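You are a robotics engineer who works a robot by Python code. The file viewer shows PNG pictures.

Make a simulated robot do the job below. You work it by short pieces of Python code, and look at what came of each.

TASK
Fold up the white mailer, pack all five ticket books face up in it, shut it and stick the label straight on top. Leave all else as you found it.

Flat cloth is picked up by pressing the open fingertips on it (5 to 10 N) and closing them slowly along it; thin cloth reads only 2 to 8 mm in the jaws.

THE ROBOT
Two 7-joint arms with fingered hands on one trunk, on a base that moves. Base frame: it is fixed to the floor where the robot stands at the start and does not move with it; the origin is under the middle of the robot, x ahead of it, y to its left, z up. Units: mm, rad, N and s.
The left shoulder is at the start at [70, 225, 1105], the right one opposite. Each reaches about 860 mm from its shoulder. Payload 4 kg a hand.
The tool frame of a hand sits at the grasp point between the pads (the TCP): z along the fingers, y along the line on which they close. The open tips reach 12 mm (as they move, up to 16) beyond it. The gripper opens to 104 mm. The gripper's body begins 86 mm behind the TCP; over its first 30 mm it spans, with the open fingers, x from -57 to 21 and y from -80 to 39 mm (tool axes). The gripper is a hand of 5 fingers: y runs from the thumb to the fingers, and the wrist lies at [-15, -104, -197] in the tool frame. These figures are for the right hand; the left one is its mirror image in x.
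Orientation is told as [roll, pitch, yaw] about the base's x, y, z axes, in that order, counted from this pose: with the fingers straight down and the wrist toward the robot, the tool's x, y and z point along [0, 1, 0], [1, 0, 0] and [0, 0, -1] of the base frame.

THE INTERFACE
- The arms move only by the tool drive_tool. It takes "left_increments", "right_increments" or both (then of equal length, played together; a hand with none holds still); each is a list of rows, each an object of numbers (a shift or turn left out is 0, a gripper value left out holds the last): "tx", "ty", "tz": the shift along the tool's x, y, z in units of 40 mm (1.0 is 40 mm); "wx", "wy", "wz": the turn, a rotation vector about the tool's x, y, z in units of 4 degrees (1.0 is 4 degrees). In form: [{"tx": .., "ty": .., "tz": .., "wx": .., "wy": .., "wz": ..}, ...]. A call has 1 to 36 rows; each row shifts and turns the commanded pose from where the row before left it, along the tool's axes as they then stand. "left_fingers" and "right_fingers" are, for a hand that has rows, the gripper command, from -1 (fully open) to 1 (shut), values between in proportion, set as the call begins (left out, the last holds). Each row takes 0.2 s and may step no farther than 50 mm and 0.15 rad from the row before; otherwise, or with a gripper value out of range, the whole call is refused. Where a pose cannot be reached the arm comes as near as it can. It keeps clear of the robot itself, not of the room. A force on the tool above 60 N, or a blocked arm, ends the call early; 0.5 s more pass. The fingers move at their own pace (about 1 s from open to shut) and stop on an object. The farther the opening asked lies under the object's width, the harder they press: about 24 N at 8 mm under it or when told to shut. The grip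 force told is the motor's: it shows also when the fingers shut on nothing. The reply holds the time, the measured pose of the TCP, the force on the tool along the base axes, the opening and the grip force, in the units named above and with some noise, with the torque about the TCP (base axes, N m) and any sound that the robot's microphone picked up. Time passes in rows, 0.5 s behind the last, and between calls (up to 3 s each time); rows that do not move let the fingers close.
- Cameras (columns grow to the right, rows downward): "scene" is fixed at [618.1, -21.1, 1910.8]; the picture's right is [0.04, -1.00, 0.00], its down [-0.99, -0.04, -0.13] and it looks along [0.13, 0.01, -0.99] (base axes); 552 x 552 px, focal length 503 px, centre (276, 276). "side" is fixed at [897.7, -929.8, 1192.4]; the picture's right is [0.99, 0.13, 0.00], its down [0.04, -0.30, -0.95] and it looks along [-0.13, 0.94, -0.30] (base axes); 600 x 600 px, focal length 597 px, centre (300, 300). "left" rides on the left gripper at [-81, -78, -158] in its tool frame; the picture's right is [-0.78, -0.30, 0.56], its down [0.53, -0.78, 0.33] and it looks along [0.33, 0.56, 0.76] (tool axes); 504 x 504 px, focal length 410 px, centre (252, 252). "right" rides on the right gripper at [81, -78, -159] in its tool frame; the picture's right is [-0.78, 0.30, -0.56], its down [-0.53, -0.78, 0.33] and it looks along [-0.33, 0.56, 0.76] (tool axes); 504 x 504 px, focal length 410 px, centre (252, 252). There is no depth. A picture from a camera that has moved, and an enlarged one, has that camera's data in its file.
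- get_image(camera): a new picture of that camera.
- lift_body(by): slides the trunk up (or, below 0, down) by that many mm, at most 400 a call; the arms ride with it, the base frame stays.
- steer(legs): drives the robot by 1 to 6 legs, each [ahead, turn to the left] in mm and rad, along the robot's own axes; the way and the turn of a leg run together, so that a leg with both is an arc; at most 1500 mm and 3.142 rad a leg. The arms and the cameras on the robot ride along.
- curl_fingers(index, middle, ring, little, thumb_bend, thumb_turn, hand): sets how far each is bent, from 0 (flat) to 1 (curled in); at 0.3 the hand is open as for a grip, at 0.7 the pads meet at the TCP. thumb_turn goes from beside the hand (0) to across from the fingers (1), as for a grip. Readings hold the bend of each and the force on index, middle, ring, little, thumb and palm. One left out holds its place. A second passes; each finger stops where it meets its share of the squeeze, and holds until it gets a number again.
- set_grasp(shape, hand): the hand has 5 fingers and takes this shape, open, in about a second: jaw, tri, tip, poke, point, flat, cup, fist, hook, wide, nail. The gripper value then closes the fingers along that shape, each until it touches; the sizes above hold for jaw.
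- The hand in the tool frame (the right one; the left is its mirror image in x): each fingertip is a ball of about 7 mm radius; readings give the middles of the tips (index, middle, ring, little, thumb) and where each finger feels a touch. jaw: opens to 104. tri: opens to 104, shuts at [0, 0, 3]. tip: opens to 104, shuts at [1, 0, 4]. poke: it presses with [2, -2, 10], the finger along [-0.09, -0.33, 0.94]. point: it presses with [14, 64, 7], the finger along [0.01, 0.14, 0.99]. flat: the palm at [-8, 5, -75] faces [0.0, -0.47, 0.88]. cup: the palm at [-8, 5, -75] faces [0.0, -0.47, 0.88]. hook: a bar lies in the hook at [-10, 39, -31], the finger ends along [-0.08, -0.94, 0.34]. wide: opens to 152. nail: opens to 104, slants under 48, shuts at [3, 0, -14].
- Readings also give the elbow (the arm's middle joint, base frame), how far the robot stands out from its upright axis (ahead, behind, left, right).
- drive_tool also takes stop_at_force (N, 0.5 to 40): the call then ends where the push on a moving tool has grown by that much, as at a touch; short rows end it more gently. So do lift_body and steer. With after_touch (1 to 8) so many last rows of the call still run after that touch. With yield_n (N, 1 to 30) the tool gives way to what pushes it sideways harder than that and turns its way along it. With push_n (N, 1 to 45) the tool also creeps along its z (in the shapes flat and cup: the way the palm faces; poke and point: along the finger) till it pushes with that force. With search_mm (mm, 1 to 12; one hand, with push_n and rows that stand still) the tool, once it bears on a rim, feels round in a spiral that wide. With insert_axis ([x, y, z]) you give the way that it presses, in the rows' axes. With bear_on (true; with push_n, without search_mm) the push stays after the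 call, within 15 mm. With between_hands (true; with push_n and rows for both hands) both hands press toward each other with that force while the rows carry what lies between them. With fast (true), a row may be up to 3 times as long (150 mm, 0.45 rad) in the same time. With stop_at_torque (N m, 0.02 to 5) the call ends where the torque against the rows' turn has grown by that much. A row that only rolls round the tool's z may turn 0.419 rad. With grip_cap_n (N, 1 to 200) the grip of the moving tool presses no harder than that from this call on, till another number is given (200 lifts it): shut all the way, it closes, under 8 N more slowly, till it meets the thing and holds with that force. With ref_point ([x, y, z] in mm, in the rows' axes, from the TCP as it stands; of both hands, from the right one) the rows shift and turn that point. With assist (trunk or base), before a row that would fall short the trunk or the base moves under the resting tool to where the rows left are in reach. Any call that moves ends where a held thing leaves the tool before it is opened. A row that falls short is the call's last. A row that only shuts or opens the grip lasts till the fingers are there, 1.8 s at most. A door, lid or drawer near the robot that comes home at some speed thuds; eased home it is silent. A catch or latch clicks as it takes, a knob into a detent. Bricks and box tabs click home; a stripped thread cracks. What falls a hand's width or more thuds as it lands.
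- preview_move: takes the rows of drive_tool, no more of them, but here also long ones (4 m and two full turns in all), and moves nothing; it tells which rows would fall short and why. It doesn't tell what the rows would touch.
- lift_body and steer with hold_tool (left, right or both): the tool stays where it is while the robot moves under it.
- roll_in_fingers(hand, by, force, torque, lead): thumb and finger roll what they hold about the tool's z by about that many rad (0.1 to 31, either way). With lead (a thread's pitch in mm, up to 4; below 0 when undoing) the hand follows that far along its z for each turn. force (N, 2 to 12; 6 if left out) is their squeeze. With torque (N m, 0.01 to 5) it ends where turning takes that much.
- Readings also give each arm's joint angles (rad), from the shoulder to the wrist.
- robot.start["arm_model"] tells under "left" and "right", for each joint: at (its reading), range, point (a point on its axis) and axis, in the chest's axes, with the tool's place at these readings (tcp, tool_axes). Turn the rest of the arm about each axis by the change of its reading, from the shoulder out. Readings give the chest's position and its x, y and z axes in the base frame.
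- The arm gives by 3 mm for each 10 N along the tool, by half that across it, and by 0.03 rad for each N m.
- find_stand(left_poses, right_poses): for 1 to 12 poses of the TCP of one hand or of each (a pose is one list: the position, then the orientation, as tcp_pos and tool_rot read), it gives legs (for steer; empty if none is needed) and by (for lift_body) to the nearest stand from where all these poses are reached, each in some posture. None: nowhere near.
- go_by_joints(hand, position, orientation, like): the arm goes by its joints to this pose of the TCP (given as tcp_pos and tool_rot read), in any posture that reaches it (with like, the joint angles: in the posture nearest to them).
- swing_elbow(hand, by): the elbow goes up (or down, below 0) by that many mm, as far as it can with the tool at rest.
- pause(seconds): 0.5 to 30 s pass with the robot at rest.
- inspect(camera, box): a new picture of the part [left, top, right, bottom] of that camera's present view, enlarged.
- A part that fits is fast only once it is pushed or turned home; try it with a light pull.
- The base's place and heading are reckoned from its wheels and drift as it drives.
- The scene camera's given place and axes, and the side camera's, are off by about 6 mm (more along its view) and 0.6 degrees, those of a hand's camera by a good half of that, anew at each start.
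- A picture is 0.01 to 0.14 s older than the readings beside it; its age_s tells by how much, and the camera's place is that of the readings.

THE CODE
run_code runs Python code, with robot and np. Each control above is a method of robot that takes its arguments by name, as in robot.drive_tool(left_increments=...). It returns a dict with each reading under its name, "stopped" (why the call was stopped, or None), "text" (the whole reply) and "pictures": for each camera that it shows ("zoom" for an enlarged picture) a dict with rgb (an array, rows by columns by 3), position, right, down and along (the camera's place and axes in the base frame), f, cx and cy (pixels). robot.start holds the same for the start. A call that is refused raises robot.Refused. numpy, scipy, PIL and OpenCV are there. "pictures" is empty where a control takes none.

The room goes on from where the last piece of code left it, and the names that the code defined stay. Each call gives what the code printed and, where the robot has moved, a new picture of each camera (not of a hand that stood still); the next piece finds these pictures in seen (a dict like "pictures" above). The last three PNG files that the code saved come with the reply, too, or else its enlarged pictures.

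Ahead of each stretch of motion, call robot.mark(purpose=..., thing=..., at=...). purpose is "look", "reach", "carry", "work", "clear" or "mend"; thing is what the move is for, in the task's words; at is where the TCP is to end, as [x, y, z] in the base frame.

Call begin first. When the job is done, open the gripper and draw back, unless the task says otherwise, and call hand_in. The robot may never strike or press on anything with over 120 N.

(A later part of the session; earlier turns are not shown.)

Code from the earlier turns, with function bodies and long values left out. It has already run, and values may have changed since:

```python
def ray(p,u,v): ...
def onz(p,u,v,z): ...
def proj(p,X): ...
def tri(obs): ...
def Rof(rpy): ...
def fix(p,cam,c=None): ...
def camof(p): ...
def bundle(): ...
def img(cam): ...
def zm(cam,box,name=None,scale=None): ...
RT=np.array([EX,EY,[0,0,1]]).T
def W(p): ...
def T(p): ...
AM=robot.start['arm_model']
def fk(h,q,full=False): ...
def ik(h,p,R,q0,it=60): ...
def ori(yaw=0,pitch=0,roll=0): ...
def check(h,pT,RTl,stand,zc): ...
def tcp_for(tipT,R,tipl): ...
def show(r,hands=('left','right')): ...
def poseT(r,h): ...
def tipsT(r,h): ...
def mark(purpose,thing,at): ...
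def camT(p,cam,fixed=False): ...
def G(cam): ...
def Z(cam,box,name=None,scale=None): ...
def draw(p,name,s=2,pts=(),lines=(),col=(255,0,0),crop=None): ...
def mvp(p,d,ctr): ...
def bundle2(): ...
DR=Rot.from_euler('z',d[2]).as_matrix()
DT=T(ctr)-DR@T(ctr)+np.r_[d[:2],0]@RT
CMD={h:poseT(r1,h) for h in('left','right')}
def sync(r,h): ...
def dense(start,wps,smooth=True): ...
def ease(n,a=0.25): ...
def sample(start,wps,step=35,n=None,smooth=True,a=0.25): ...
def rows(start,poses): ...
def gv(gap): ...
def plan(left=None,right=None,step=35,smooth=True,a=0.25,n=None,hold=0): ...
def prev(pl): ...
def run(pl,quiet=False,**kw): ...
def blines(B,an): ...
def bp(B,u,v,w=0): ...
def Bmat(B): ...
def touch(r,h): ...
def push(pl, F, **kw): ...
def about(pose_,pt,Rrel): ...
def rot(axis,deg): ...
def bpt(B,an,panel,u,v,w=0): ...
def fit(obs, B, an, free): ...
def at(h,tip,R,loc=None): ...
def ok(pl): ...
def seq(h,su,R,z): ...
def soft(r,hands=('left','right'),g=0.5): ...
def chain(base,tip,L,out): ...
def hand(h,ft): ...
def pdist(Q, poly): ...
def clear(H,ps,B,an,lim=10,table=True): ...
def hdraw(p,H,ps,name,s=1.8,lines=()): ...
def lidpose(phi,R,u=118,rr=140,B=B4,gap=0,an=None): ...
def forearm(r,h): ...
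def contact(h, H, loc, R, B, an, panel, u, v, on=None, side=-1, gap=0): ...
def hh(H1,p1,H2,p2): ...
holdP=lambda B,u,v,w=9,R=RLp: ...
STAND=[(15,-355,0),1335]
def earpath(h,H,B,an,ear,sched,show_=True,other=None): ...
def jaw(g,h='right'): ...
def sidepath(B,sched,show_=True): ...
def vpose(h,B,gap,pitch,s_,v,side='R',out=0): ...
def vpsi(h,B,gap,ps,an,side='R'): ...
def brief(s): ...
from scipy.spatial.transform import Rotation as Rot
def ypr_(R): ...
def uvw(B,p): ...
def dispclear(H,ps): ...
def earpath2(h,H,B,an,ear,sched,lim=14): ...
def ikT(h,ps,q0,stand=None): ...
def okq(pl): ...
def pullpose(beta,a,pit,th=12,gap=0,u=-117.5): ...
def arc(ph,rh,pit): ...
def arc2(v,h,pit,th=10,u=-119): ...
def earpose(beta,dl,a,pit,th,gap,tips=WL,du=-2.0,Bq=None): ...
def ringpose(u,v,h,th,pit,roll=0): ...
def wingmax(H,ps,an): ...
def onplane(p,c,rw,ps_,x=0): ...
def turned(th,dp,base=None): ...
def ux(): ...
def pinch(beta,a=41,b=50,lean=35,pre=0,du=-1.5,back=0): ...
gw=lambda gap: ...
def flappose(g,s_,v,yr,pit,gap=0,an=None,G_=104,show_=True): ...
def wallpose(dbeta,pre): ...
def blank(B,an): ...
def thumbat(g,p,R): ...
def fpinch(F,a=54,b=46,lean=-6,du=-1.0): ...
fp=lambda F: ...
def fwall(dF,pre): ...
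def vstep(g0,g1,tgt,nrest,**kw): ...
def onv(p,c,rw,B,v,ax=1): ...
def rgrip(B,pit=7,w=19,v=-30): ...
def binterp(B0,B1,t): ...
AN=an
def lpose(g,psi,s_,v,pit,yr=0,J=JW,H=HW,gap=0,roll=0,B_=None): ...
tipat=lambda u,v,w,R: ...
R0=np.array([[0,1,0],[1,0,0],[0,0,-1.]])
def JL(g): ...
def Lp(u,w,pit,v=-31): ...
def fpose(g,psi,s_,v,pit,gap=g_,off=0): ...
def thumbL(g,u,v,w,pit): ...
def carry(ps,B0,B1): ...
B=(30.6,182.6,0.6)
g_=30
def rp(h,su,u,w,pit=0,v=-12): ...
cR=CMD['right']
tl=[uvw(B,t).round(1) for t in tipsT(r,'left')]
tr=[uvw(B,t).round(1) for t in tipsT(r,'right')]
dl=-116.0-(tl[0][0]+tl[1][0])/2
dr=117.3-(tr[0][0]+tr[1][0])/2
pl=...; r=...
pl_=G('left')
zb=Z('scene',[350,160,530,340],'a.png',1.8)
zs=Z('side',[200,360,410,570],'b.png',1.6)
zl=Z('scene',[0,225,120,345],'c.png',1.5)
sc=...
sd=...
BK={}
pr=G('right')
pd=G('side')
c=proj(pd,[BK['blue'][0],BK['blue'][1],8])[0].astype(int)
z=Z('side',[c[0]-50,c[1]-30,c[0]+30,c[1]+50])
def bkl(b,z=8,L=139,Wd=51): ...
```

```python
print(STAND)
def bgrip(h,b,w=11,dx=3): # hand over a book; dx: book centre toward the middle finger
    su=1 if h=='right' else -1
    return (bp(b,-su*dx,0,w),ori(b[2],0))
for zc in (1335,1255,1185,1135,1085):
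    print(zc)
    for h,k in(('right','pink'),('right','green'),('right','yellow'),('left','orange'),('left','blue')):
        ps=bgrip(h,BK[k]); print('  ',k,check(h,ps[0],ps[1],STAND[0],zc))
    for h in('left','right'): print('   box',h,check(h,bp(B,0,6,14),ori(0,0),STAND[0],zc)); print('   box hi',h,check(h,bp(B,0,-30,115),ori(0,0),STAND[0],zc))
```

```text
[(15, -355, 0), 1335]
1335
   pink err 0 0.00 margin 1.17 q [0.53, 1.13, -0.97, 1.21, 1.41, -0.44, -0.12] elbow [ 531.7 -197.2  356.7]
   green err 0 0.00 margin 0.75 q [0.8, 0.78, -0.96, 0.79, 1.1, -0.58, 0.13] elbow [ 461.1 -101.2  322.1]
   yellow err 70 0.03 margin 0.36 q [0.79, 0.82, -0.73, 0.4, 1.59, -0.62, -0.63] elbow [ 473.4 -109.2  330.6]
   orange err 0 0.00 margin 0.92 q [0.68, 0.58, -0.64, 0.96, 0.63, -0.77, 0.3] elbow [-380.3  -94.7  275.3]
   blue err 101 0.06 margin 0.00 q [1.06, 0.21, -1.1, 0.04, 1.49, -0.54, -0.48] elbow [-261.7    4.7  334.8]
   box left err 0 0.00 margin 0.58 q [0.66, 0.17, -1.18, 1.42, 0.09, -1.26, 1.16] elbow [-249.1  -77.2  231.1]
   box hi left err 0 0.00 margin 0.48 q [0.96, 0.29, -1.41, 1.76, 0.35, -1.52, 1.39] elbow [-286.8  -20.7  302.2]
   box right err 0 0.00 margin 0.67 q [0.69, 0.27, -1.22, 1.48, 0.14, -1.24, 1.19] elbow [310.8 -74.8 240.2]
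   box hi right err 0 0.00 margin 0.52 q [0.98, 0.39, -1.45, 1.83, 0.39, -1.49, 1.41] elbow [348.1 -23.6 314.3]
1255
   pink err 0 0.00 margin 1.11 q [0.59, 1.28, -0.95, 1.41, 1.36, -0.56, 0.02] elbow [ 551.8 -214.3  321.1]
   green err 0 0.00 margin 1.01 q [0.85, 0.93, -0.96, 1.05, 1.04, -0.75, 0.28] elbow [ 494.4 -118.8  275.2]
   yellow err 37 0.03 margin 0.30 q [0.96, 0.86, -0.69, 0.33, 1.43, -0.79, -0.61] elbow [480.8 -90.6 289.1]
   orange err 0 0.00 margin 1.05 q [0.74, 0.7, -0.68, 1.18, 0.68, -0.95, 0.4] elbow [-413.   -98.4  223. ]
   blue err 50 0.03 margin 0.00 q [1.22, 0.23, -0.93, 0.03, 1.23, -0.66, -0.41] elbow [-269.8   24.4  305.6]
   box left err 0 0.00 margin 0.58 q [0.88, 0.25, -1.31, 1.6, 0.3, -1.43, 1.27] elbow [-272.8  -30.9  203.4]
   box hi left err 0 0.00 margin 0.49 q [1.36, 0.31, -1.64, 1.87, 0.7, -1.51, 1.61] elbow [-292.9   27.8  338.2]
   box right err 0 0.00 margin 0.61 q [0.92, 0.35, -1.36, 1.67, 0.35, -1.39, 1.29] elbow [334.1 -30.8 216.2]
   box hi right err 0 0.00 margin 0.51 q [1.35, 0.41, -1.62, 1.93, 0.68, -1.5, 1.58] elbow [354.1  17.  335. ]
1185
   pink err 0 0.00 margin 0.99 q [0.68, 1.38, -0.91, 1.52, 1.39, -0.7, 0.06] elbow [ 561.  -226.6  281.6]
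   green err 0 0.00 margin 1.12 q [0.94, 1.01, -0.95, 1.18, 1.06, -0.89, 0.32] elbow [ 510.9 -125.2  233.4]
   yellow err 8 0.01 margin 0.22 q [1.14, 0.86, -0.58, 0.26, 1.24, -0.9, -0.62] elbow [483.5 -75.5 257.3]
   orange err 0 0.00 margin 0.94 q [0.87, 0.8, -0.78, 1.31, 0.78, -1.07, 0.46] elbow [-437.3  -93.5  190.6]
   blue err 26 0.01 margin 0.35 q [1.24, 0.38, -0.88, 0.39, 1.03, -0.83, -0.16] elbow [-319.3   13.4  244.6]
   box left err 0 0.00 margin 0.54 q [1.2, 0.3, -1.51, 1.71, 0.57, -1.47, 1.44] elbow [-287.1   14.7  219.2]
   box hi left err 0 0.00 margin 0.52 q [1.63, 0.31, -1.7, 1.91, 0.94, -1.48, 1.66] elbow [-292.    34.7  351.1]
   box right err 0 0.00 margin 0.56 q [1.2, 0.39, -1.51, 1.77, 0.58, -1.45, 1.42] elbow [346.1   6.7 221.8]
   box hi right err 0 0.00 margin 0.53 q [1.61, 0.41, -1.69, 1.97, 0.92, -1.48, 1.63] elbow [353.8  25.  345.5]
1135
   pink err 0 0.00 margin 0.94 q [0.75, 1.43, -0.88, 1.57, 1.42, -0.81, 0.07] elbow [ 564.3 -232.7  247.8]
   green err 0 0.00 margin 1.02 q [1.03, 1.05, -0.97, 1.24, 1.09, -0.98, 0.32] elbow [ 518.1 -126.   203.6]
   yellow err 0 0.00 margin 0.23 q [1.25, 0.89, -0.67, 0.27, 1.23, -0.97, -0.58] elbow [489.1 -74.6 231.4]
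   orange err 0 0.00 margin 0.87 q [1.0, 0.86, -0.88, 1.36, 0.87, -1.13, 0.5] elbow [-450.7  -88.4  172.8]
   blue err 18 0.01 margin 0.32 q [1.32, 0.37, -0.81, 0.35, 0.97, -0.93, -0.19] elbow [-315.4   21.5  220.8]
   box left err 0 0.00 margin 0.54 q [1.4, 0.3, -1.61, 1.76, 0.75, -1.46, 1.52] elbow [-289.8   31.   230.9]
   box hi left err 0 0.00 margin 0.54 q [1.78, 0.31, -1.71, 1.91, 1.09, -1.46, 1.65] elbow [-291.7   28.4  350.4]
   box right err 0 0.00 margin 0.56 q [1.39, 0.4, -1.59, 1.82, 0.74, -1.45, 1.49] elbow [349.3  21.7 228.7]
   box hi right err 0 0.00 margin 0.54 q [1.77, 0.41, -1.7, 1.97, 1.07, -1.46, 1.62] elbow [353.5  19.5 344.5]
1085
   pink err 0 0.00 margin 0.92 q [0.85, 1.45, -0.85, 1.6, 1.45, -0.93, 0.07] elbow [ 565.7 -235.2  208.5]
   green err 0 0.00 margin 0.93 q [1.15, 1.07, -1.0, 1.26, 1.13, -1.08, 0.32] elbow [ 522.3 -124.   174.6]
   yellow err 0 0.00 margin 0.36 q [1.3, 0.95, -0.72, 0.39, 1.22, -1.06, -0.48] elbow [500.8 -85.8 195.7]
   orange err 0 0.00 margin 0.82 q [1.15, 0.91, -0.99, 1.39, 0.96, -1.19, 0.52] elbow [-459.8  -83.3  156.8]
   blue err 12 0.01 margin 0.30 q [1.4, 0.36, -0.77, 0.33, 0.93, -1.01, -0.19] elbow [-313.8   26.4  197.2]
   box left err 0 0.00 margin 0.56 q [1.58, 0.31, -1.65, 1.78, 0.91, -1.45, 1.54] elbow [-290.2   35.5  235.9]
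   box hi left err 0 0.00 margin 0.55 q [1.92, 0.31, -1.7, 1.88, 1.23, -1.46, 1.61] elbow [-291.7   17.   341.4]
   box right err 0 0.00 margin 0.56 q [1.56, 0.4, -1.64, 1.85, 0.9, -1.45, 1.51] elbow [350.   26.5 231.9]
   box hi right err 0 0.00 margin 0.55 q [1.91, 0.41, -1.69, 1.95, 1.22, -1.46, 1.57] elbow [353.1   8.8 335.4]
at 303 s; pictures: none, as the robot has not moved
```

```python
for Yb,zc in ((-295,1235),(-295,1200),(-295,1170),(-305,1170)):
    print(Yb,zc)
    for h,k in(('right','yellow'),('left','orange'),('left','blue')):
        for w in (11,60):
            ps=bgrip(h,BK[k],w); print('  ',k,w,check(h,ps[0],ps[1],(15,Yb,0),zc))
    for h in('left','right'): print('   box',h,check(h,bp(B,0,6,14),ori(0,0),(15,Yb,0),zc)); print('   box hi',h,check(h,bp(B,0,-30,115),ori(0,0),(15,Yb,0),zc))
ps_=G('scene')
for px in [(258,410),(175,500),(340,500)]: print([onz(ps_,*px,z).round() for z in(-650,-600,-550)])
print(r['robot x, y, heading'],DR@T([r['robot x, y, heading'][0],r['robot x, y, heading'][1],850])+DT)
```

```text
-295 1235
   yellow 11 err 0 0.00 margin 0.59 q [0.74, 1.04, -0.56, 0.63, 1.43, -0.81, -0.48] elbow [519.3 -93.8 266.7]
   yellow 60 err 0 0.00 margin 0.73 q [0.78, 1.14, -0.63, 0.76, 1.44, -0.87, -0.36] elbow [ 534.7 -109.   290.4]
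   orange 11 err 0 0.00 margin 0.99 q [0.61, 0.89, -0.68, 1.51, 0.7, -1.02, 0.57] elbow [-458.1  -88.3  215. ]
   orange 60 err 0 0.00 margin 0.92 q [0.72, 0.97, -0.76, 1.59, 0.78, -1.08, 0.61] elbow [-473.9  -82.7  246. ]
   blue 11 err 0 0.00 margin 0.64 q [1.01, 0.48, -0.67, 0.68, 0.85, -0.87, -0.08] elbow [-352.    35.   238.7]
   blue 60 err 0 0.00 margin 0.77 q [1.05, 0.54, -0.72, 0.8, 0.87, -0.98, 0.0] elbow [-369.7   32.9  254.1]
   box left err 0 0.00 margin 0.43 q [0.93, 0.31, -1.43, 1.84, 0.33, -1.57, 1.43] elbow [-290.7   34.1  196.6]
   box hi left err 0 0.00 margin 0.43 q [1.52, 0.29, -1.77, 2.07, 0.8, -1.57, 1.84] elbow [-286.6   95.7  364.3]
   box right err 0 0.00 margin 0.47 q [0.97, 0.41, -1.47, 1.9, 0.36, -1.53, 1.46] elbow [351.8  32.4 210.6]
   box hi right err 0 0.00 margin 0.37 q [1.49, 0.4, -1.75, 2.14, 0.76, -1.57, 1.8] elbow [351.1  84.9 357. ]
-295 1200
   yellow 11 err 0 0.00 margin 0.70 q [0.76, 1.11, -0.61, 0.73, 1.44, -0.85, -0.39] elbow [ 531.1 -105.6  248.6]
   yellow 60 err 0 0.00 margin 0.79 q [0.83, 1.19, -0.67, 0.82, 1.43, -0.92, -0.31] elbow [ 541.6 -115.   271.4]
   orange 11 err 0 0.00 margin 0.94 q [0.69, 0.95, -0.73, 1.57, 0.76, -1.07, 0.6] elbow [-469.7  -84.4  201.9]
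   orange 60 err 0 0.00 margin 0.88 q [0.83, 1.02, -0.83, 1.62, 0.85, -1.13, 0.63] elbow [-482.7  -78.6  234.3]
   blue 11 err 0 0.00 margin 0.74 q [1.03, 0.53, -0.7, 0.77, 0.86, -0.95, -0.02] elbow [-365.2   33.   213.9]
   blue 60 err 0 0.00 margin 0.82 q [1.1, 0.58, -0.76, 0.86, 0.9, -1.04, 0.04] elbow [-379.7   33.8  234.3]
   box left err 0 0.00 margin 0.44 q [1.16, 0.32, -1.58, 1.89, 0.51, -1.57, 1.58] elbow [-294.4   67.6  221.9]
   box hi left err 0 0.00 margin 0.42 q [1.66, 0.29, -1.78, 2.09, 0.93, -1.54, 1.87] elbow [-284.7   96.   374.1]
   box right err 0 0.00 margin 0.46 q [1.15, 0.41, -1.57, 1.96, 0.5, -1.54, 1.56] elbow [354.8  57.8 223.6]
   box hi right err 0 0.00 margin 0.35 q [1.64, 0.4, -1.76, 2.16, 0.89, -1.55, 1.83] elbow [349.3  86.3 366.7]
-295 1170
   yellow 11 err 0 0.00 margin 0.76 q [0.8, 1.16, -0.65, 0.79, 1.44, -0.89, -0.34] elbow [ 538.2 -112.2  232.9]
   yellow 60 err 0 0.00 margin 0.82 q [0.9, 1.22, -0.69, 0.86, 1.42, -0.98, -0.28] elbow [ 545.6 -117.7  253.8]
   orange 11 err 0 0.00 margin 0.90 q [0.77, 0.99, -0.79, 1.6, 0.81, -1.1, 0.62] elbow [-478.2  -80.9  191.6]
   orange 60 err 0 0.00 margin 0.85 q [0.93, 1.05, -0.89, 1.65, 0.9, -1.16, 0.64] elbow [-488.5  -75.2  224.4]
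   blue 11 err 0 0.00 margin 0.80 q [1.07, 0.56, -0.73, 0.83, 0.88, -1.01, 0.02] elbow [-374.5   33.1  195.7]
   blue 60 err 0 0.00 margin 0.86 q [1.15, 0.61, -0.8, 0.89, 0.93, -1.08, 0.07] elbow [-386.6   35.5  219.5]
   box left err 0 0.00 margin 0.45 q [1.32, 0.32, -1.66, 1.93, 0.64, -1.55, 1.66] elbow [-293.9   83.8  237.8]
   box hi left err 0 0.00 margin 0.42 q [1.77, 0.29, -1.78, 2.1, 1.03, -1.52, 1.87] elbow [-284.4   91.6  378.5]
   box right err 0 0.00 margin 0.47 q [1.29, 0.42, -1.64, 1.99, 0.62, -1.54, 1.62] elbow [355.   72.7 234.5]
   box hi right err 0 0.00 margin 0.35 q [1.75, 0.39, -1.77, 2.17, 1.0, -1.52, 1.83] elbow [348.9  82.7 371.2]
-305 1170
   yellow 11 err 0 0.00 margin 0.70 q [0.85, 1.12, -0.65, 0.73, 1.41, -0.91, -0.37] elbow [ 532.  -108.4  230.9]
   yellow 60 err 0 0.00 margin 0.77 q [0.94, 1.18, -0.7, 0.8, 1.39, -0.99, -0.31] elbow [ 540.  -114.4  251.6]
   orange 11 err 0 0.00 margin 0.90 q [0.79, 0.96, -0.8, 1.56, 0.81, -1.1, 0.6] elbow [-472.9  -82.8  190.1]
   orange 60 err 0 0.00 margin 0.85 q [0.95, 1.02, -0.9, 1.6, 0.9, -1.16, 0.62] elbow [-483.6  -77.1  223. ]
   blue 11 err 0 0.00 margin 0.71 q [1.1, 0.52, -0.72, 0.74, 0.88, -0.99, -0.03] elbow [-362.5   33.1  201.5]
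   blue 60 err 0 0.00 margin 0.77 q [1.18, 0.56, -0.78, 0.81, 0.92, -1.07, 0.02] elbow [-374.6   34.7  223.5]
   box left err 0 0.00 margin 0.47 q [1.31, 0.32, -1.64, 1.9, 0.64, -1.54, 1.63] elbow [-293.9   73.1  235.3]
   box hi left err 0 0.00 margin 0.45 q [1.75, 0.29, -1.77, 2.07, 1.02, -1.51, 1.83] elbow [-286.7   81.9  373.8]
   box right err 0 0.00 margin 0.48 q [1.29, 0.41, -1.62, 1.96, 0.62, -1.53, 1.59] elbow [354.6  62.3 232.7]
   box hi right err 0 0.00 margin 0.38 q [1.73, 0.4, -1.75, 2.14, 0.99, -1.51, 1.8] elbow [350.7  72.8 366.7]
[array([  90.,  -83., -650.]), array([  93.,  -77., -600.]), array([  96.,  -71., -550.])]
[array([-245., -288., -650.]), array([-232., -276., -600.]), array([-219., -264., -550.])]
[array([ 274., -429., -650.]), array([ 272., -413., -600.]), array([ 270., -397., -550.])]
[100.8, 13.5, 0.298] [  17.1 -353.4    0. ]
at 303 s; pictures: none, as the robot has not moved
```

```python
sync(r,'left'); sync(r,'right'); cL=CMD['left']; cR=CMD['right']; print(r['chest position'])
gl=bgrip('left',BK['orange']); gr=bgrip('right',BK['pink']); off=np.array([0,-50,120+50.])
pl=plan(left=[(cL[0]+[-10,0,22],ori(-85,0)),(np.array([-235,185,160.]),ori(-42,0)),(gl[0]+off,gl[1])],right=[(cR[0]+[10,-2,22],ori(86,0)),(np.array([330,140,160.]),ori(45,0)),(gr[0]+off,gr[1])],step=42,a=0.2)
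HL=hand('left',jaw(76,'left')); HR=hand('right',jaw(76))
for a_,b_ in zip(pl['left'],pl['right']): print(clear(HL,a_,B,AN,20)[:1],dispclear(HL,a_),clear(HR,b_,B,AN,20)[:1])
mark('reach','pink and orange ticket books',gr[0])
if ok(pl):
    r=run(pl,left_fingers=gv(76),right_fingers=gv(76))
    pl_=G('left'); draw(pl_,'a.png',1.8,lines=bkl(BK['blue'])+bkl(BK['orange'])); pr=G('right'); draw(pr,'b.png',1.8,lines=bkl(BK['pink'])+bkl(BK['green'])+bkl(BK['yellow']))
```

```text
[96.6, 13.4, 1336.5]
[] (155, 'T2') [(13.4, 'wR', 'palm', [195, 267, 24])]
[] (146, 'T2') [(14.5, 'wR', 'palm', [199, 274, 19])]
[] (132, 'T2') [(14.5, 'wR', 'L1', [192, 257, 19])]
[] (118, 'T2') []
[] (104, 'T3') []
[] (90, 'T3') []
[] (78, 'T3') []
[] (71, 'T3') []
[] (66, 'T3') []
[] (65, 'T3') []
[] (66, 'T3') []
[] (69, 'T3') []
[] (70, 'T3') []
[] (70, 'T3') []
14 rows ok
L t=306.6 p[-364.4  264.7  173.1] ypr[ 7.  -0.6  1.3] F[ 0.7 -0.  -0.1] gap 76.9 ff[0.1, 0.0, 0.1, 0.0, 0.1, 0.1] q[0.92, 1.01, -1.01, 1.56, 0.85, -1.05, 0.68] elb[-478.6 -122.1  380.9]
R t=306.6 p[530.8 127.3 176.7] ypr[ 4.  -0.8 -0.9] F[ 0.3 -0.2 -0.2] gap 76.4 ff[0.0, 0.0, 0.0, 0.0, 0.1, 0.0] q[-0.04, 0.95, 0.3, 1.7, -2.1, 1.23, 3.0] elb[ 514.6 -278.3  297.4]
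  > left joints allow a turn about the tool's z of: [1.745, -2.269]
  > right joints allow a turn about the tool's z of: [0.349, -6.283]
   off [-1.5  1.1 -7.9] [-0.8  1.2  0.4]
   off [ 3.  -0.9 -4.3] [-0.7 -0.9  0.3]
at 307 s; pictures: scene, right, left, side, a.png, b.png
```

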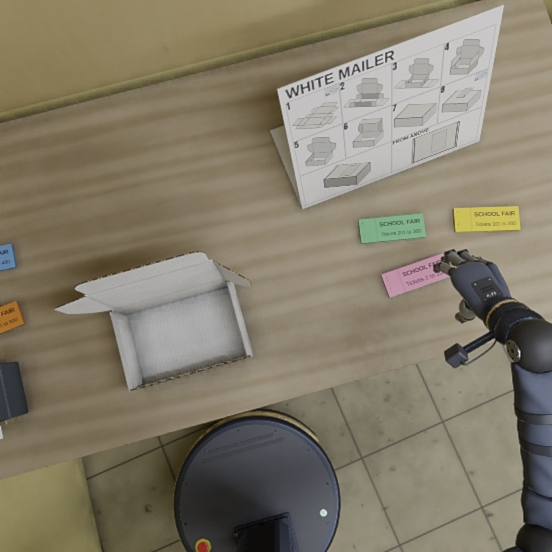

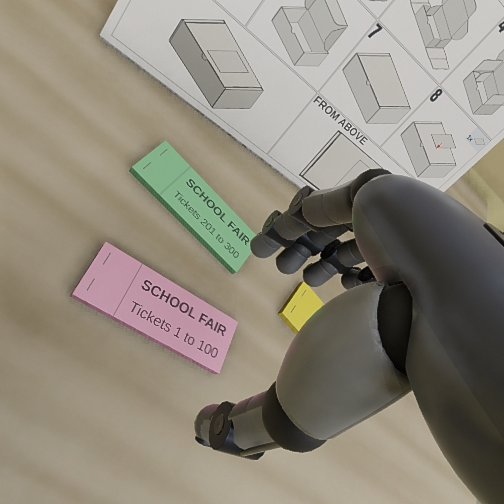

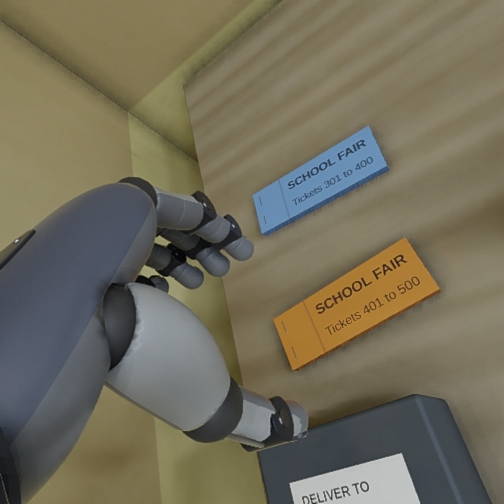

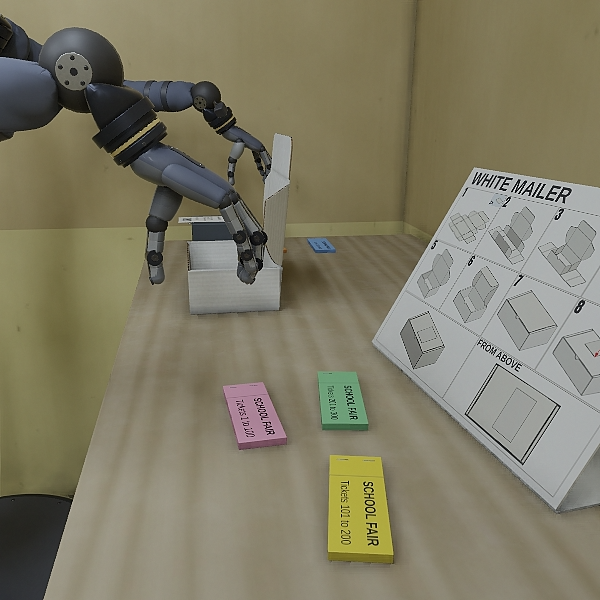

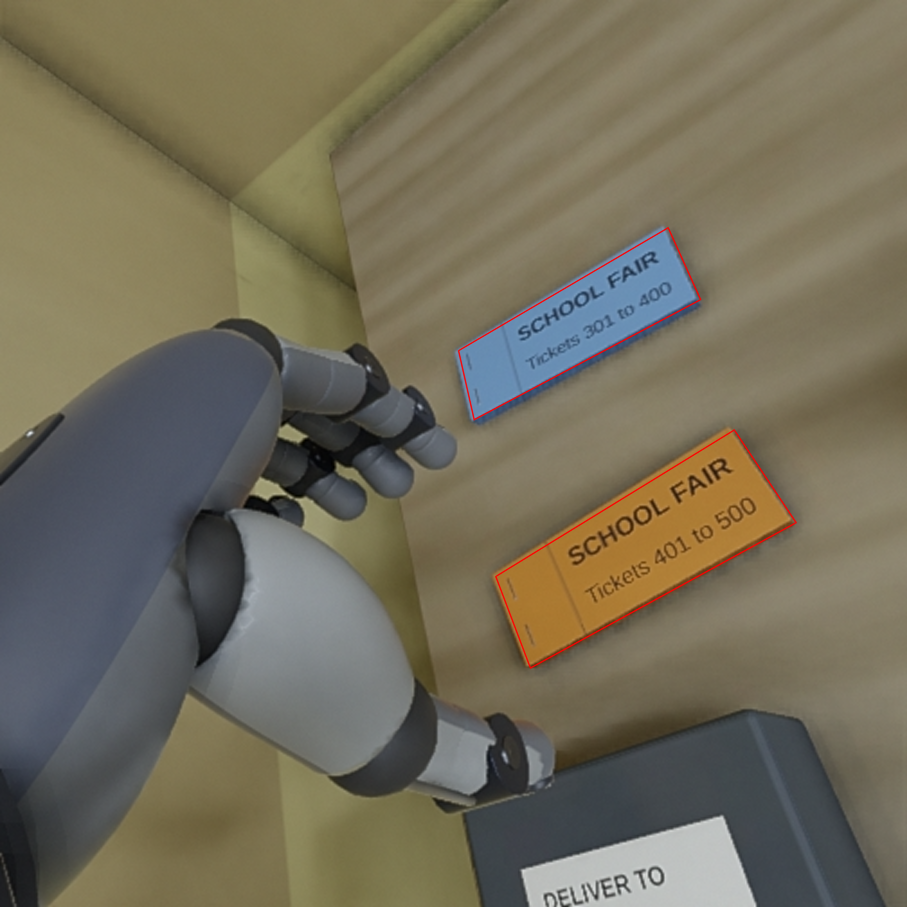

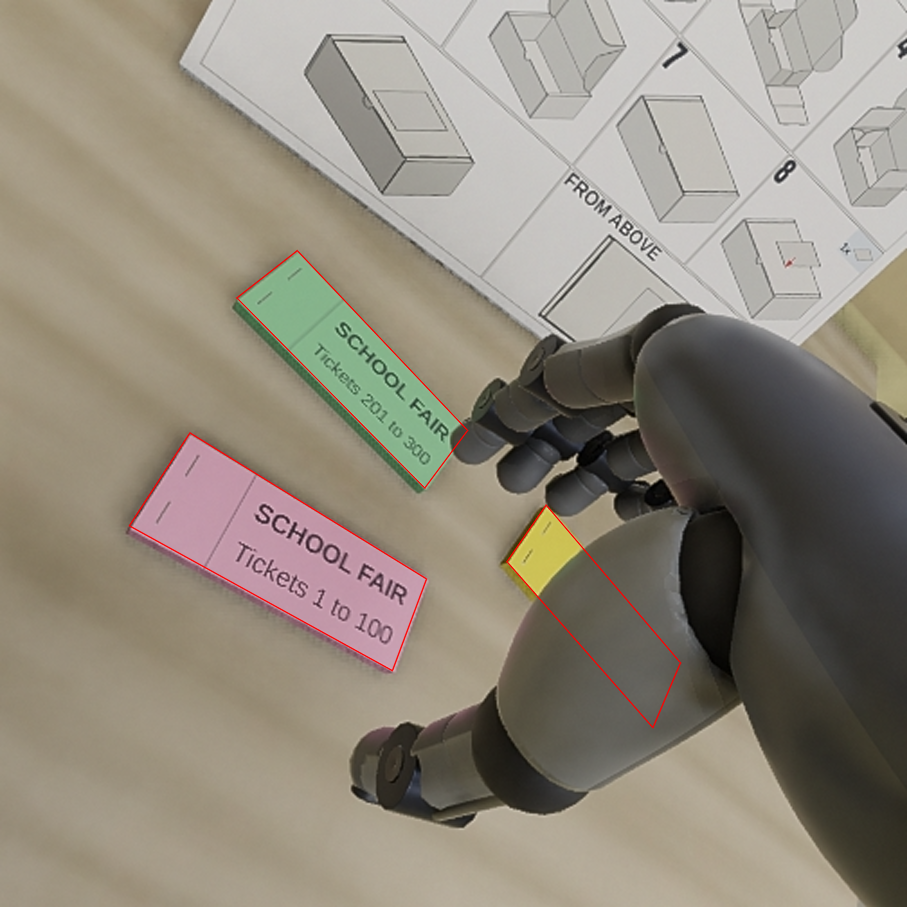

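```python
cR=CMD['right']
for tgt in [(bp(B,0,-30-50,115+120),ori(0,0)),(bp(B,0,-30-50,115+120),ori(20,0)),(bgrip('right',BK['green'])[0]+[0,-50,120],ori(-9.5,0))]:
    pl=plan(right=[tgt],step=45); print(robot.preview_move(right_increments=rows(cR,pl['right']))['text'][:900]); print()
print(AM['right']['range'])
for z in (85,90,95): print([onz(pl_,a/1.8,b_/1.8,z).round(1) for a,b_ in[(750,712),(465,813),(724,816),(521,869)]])
zd=Z('side',[165,195,245,275],'a.png',1.5)
```

```text
right hand would fall short: row 6, 7, 8, 9, 10, 11, 12, 13 (row 6: joint 5, 7 at its end (1 is at the shoulder); short by 19.0 mm and 0.0 rad; another posture of the arm reaches the last pose; with assist the robot looks for a place from which the rows are in reach)
right fingertips at the last pose, as now bent (base frame): [[582.0, 153.0, 1067.0], [587.0, 137.0, 1068.0], [593.0, 121.0, 1072.0], [598.0, 108.0, 1086.0], [496.0, 120.0, 1069.0]]

right hand would fall short: row 8, 9, 10, 11, 12, 13 (row 8: joint 5, 7 at its end (1 is at the shoulder); short by 24.0 mm and 0.0 rad; another posture of the arm reaches the last pose; with assist the robot looks for a place from which the rows are in reach)
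right fingertips at the last pose, as now bent (base frame): [[573.0, 166.0, 1067.0], [583.0, 153.0, 1068.0], [594.0, 140.0, 1071.0], [604.0, 129.0, 1085.0], [503.0, 106.0, 1069.0]]

every row is in reach
right fingertips at the last pose, as now bent (base frame): [[856.0, -270.0, 970.0], [859.0, -287.0, 971.0], [862.0, -304.0, 975.0], [865.0, -318.0, 989.0], [766.0, -289.0, 972.0]]

[[-1.15192, 2.96706], [-0.40143, 2.56563], [-2.56563, 2.56563], [0.03491, 2.51327], [-2.86234, 2.86234], [-2.00713, 2.00713], [-3.00197, 3.00197]]
[array([-324. ,  222.8,   85. ]), array([-434.2,  219.2,   85. ]), array([-342.9,  197.7,   85. ]), array([-416.2,  197.5,   85. ])]
[array([-322.9,  222.2,   90. ]), array([-430.9,  218.7,   90. ]), array([-341.4,  197.6,   90. ]), array([-413.2,  197.4,   90. ])]
[array([-321.8,  221.6,   95. ]), array([-427.5,  218.2,   95. ]), array([-339.9,  197.5,   95. ]), array([-410.3,  197.4,   95. ])]
at 307 s; pictures: scene, side, a.png
```

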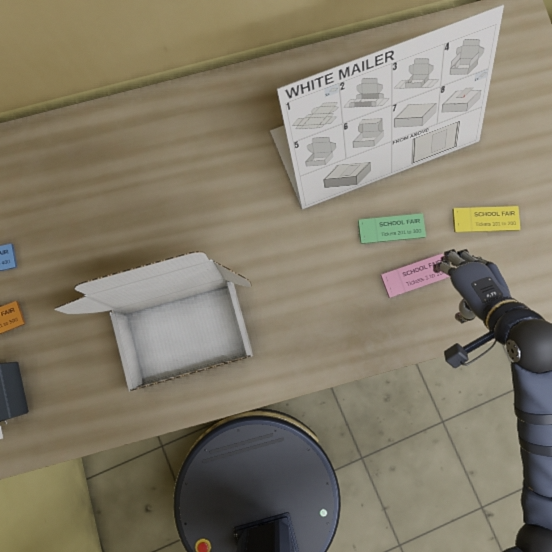

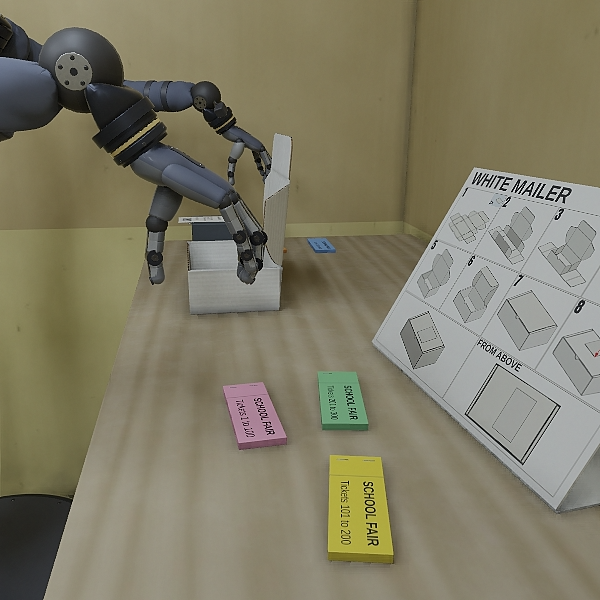

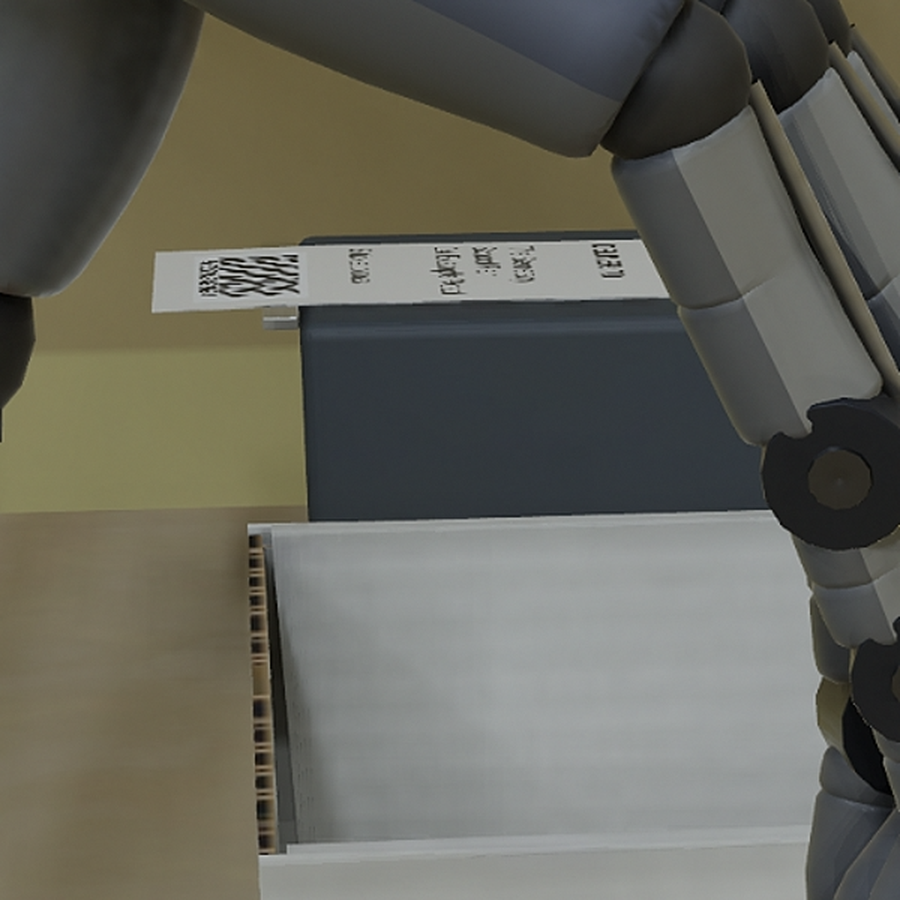

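```python
def toBase(ps):
    p=W(DR.T@(np.array(ps[0])-DT)); R=RT@DR.T@ps[1]; e=Rot.from_matrix(R@R0.T).as_euler('xyz'); assert np.allclose(Rof(e),R,atol=1e-6); return [float(x) for x in p],[float(x) for x in e]
print(toBase(poseT(r,'right')),r['right_tcp_pos'],r['right_tool_rot'])
tgt=(gr[0]+[0,-50,160],gr[1]); q,ep,er,mg,el=ikT('right',tgt,np.array([0.5,1.2,-0.95,1.5,1.3,-0.7,0.1])); print(q,ep,el)
p_,e_=toBase(tgt)
mark('reach','pink ticket book (wrist into its other posture)',tgt[0])
r=robot.go_by_joints(hand='right',position=p_,orientation=e_,like=[float(x) for x in q]); show(r); CMD['right']=tgt; print(poseT(r,'right')[0]-tgt[0])
```

```text
([712.3, -334.4999999999999, 1026.7], [-0.014999999999999986, 0.014000000000000012, 0.3709999999999999]) [712.3, -334.5, 1026.7] [-0.015, 0.014, 0.371]
[ 0.4  1.6 -0.8  1.7  1.4 -0.6  0.1] 1.7053025658242404e-13 [ 569.9 -265.5  476.2]
L t=311.7 p[-364.   264.4  173. ] ypr[ 6.9 -0.6  1.1] F[ 0.2 -0.5  0.5] gap 76.9 ff[0.0, 0.0, 0.0, 0.1, 0.0, 0.0] q[0.92, 1.01, -1.01, 1.56, 0.85, -1.04, 0.68] elb[-476.3 -125.7  382.6]
R t=311.7 p[527.5 128.8 171.4] ypr[3.5 0.1 0.1] F[-0.5 -0.6  1. ] gap 76.4 ff[0.0, 0.0, 0.1, 0.0, 0.0, 0.0] q[0.46, 1.56, -0.82, 1.7, 1.42, -0.56, 0.14] elb[ 570.6 -269.   480.1]
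[-0.3  0.5  0.4]
at 312 s; pictures: scene, right, side
```

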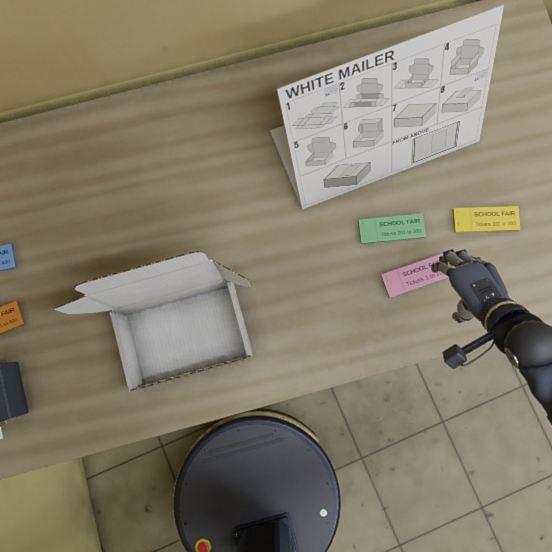

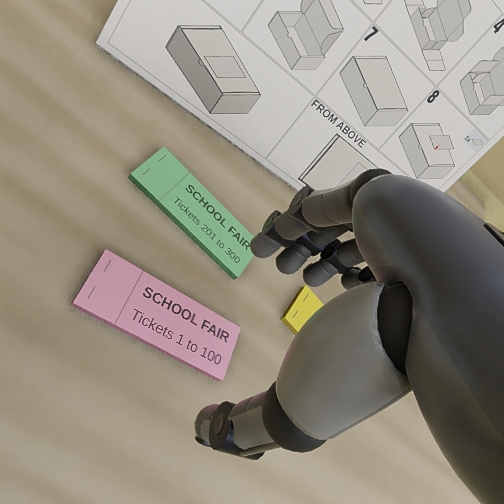

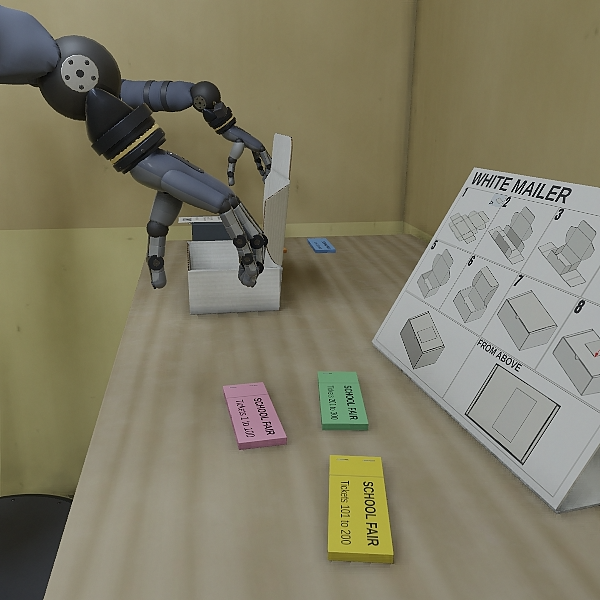

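```python
mark('reach','pink and orange ticket books',gr[0]+[0,0,40])
r=robot.steer(legs=[[50,0]]); show(r)
if not r.get('stopped'):
    r=robot.lift_body(by=-120); show(r); print(r['chest position'],r['robot x, y, heading'])
sync(r,'left'); sync(r,'right')
pl_=G('left'); draw(pl_,'a.png',1.8,lines=bkl(BK['blue'])+bkl(BK['orange'])); pr=G('right'); draw(pr,'b.png',1.8,lines=bkl(BK['pink'])+bkl(BK['green'])+bkl(BK['yellow']))
```

```text
L t=313.2 p[-364.   316.5  170.4] ypr[ 6.9 -0.7  1.2] F[0.8 0.2 0.5] gap 76.9 ff[0.0, 0.0, 0.0, 0.1, 0.0, 0.0] q[0.92, 1.01, -1.01, 1.56, 0.85, -1.04, 0.68] elb[-476.8  -71.8  385. ]
R t=313.2 p[526.6 180.5 169. ] ypr[ 3.4 -0.1  0.2] F[0.2 0.4 0. ] gap 76.4 ff[0.1, 0.1, 0.0, 0.0, 0.0, 0.0] q[0.46, 1.56, -0.82, 1.7, 1.42, -0.57, 0.14] elb[ 569.5 -220.5  477.5]
L t=315.3 p[-363.1  312.4   52.9] ypr[ 6.9 -0.5  1.1] F[-0.3  0.1 -0.2] gap 76.9 ff[0.0, 0.0, 0.1, 0.1, 0.0, 0.1] q[0.92, 1.02, -1.02, 1.56, 0.85, -1.04, 0.68] elb[-477.6  -75.9  262.7]
R t=315.3 p[526.2 177.3  52. ] ypr[3.4 0.2 0.2] F[ 0.   0.1 -0.6] gap 76.4 ff[0.0, 0.0, 0.0, 0.0, 0.0, 0.0] q[0.44, 1.56, -0.81, 1.7, 1.42, -0.57, 0.15] elb[ 573.4 -218.9  361.1]
[146.8, 29.5, 1218.4] [147.7, 28.6, 0.301]
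at 315 s; pictures: scene, right, left, side, a.png, b.png
```

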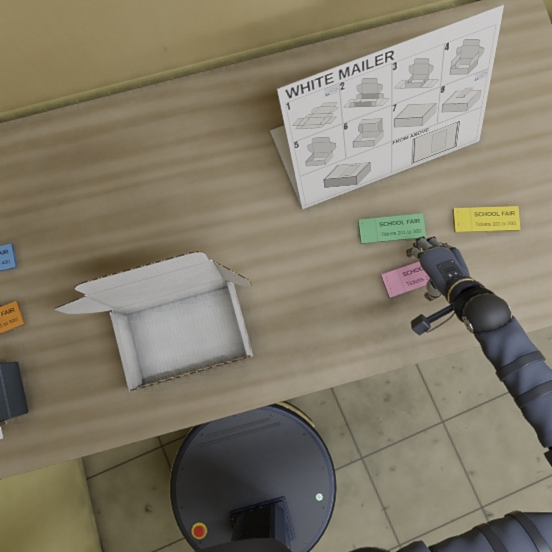

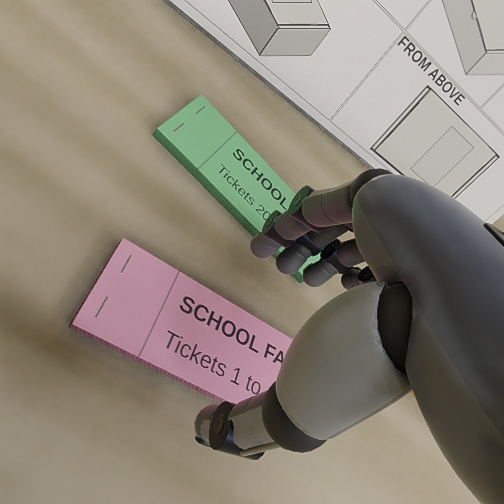

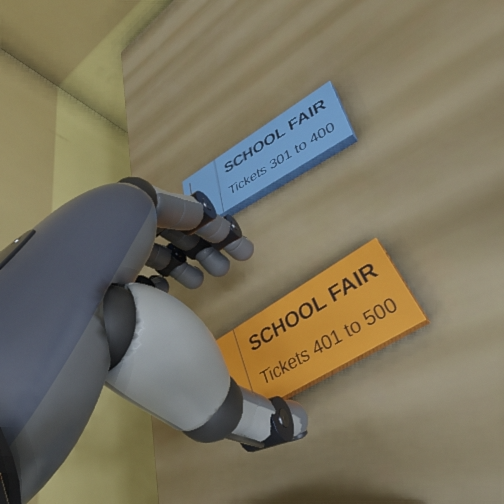

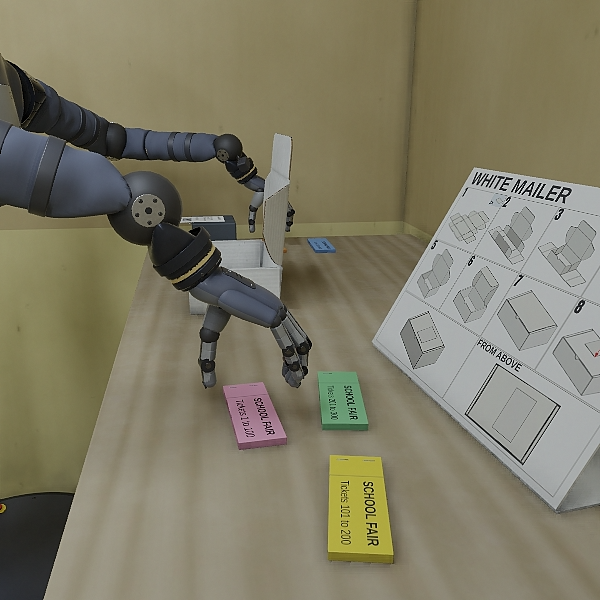

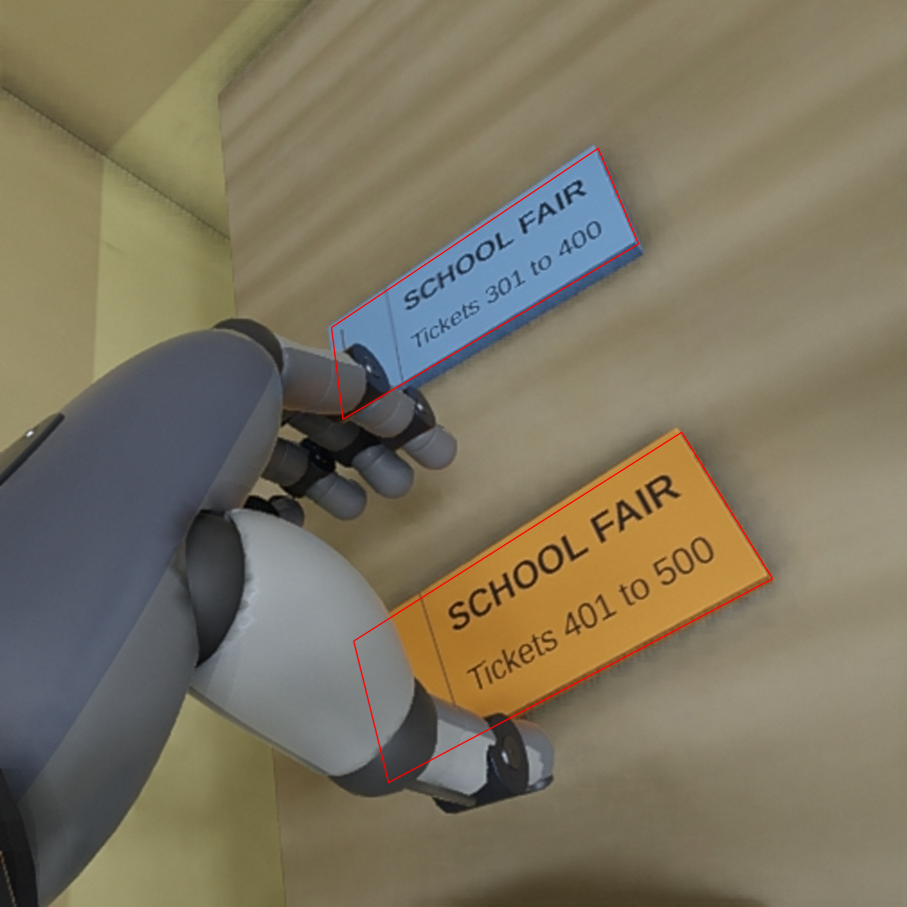

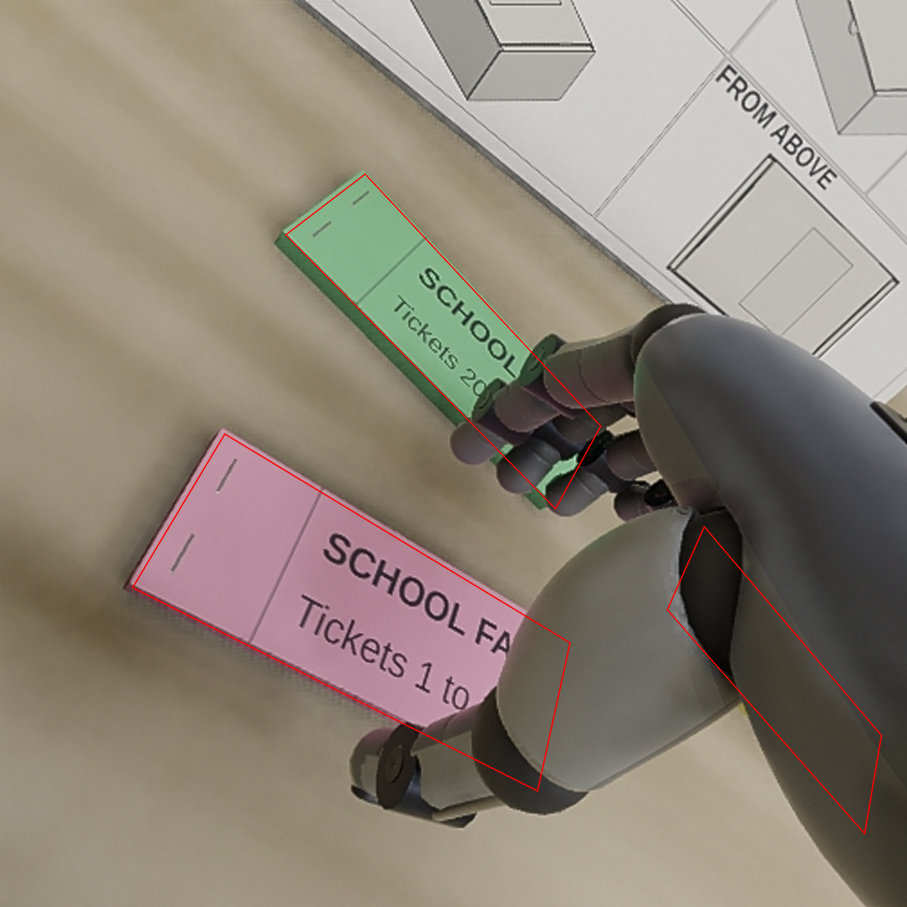

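```python
STAND=[(17,-304,0),1218]
for k in BK: BK[k]=(BK[k][0]-(0.7 if BK[k][0]>0 else 0),BK[k][1]+1.0,BK[k][2])
gl=bgrip('left',BK['orange'],10.3); gr=bgrip('right',BK['pink'],10.3)
print(dispclear(HL,gl))
pl=plan(left=[gl],right=[gr],n=4,a=0.4)
mark('reach','pink and orange ticket books',gr[0])
r=run(pl); print(tipsT(r,'left')[:,2],tipsT(r,'right')[:,2])
```

```text
(18, 'T1')
L t=316.6 p[-363.3  314.3   11.5] ypr[ 6.8  0.1 -0.1] F[ 0.5 -0.2  2.3] gap 76.9 ff[0.1, 2.7, 0.1, 0.0, 0.0, 0.1] q[0.85, 0.99, -1.02, 1.49, 0.81, -0.93, 0.69] elb[-473.2  -75.1  247.8]
R t=316.6 p[528.5 179.4  12.2] ypr[3.4 0.4 0.2] F[-1.1  0.   3.9] gap 76.5 ff[0.1, 3.9, 0.0, 0.0, 0.1, 0.0] q[0.41, 1.49, -0.84, 1.64, 1.37, -0.5, 0.14] elb[ 568.9 -211.3  334.7]
  > left joints allow a turn about the tool's z of: [1.571, -2.269]
  > right joints allow a turn about the tool's z of: [0.0, 0.0]
   off [-0.4 -0.3  1.2] [ 0.1 -0.1  0.1]
   off [1.3 0.1 1.9] [ 0.4  0.2 -0.2]
[ 7.5  7.8 12.2 24.5  8.6] [ 8.5  8.9 12.2 26.5  9.2]
at 317 s; pictures: scene, right, left, side
```

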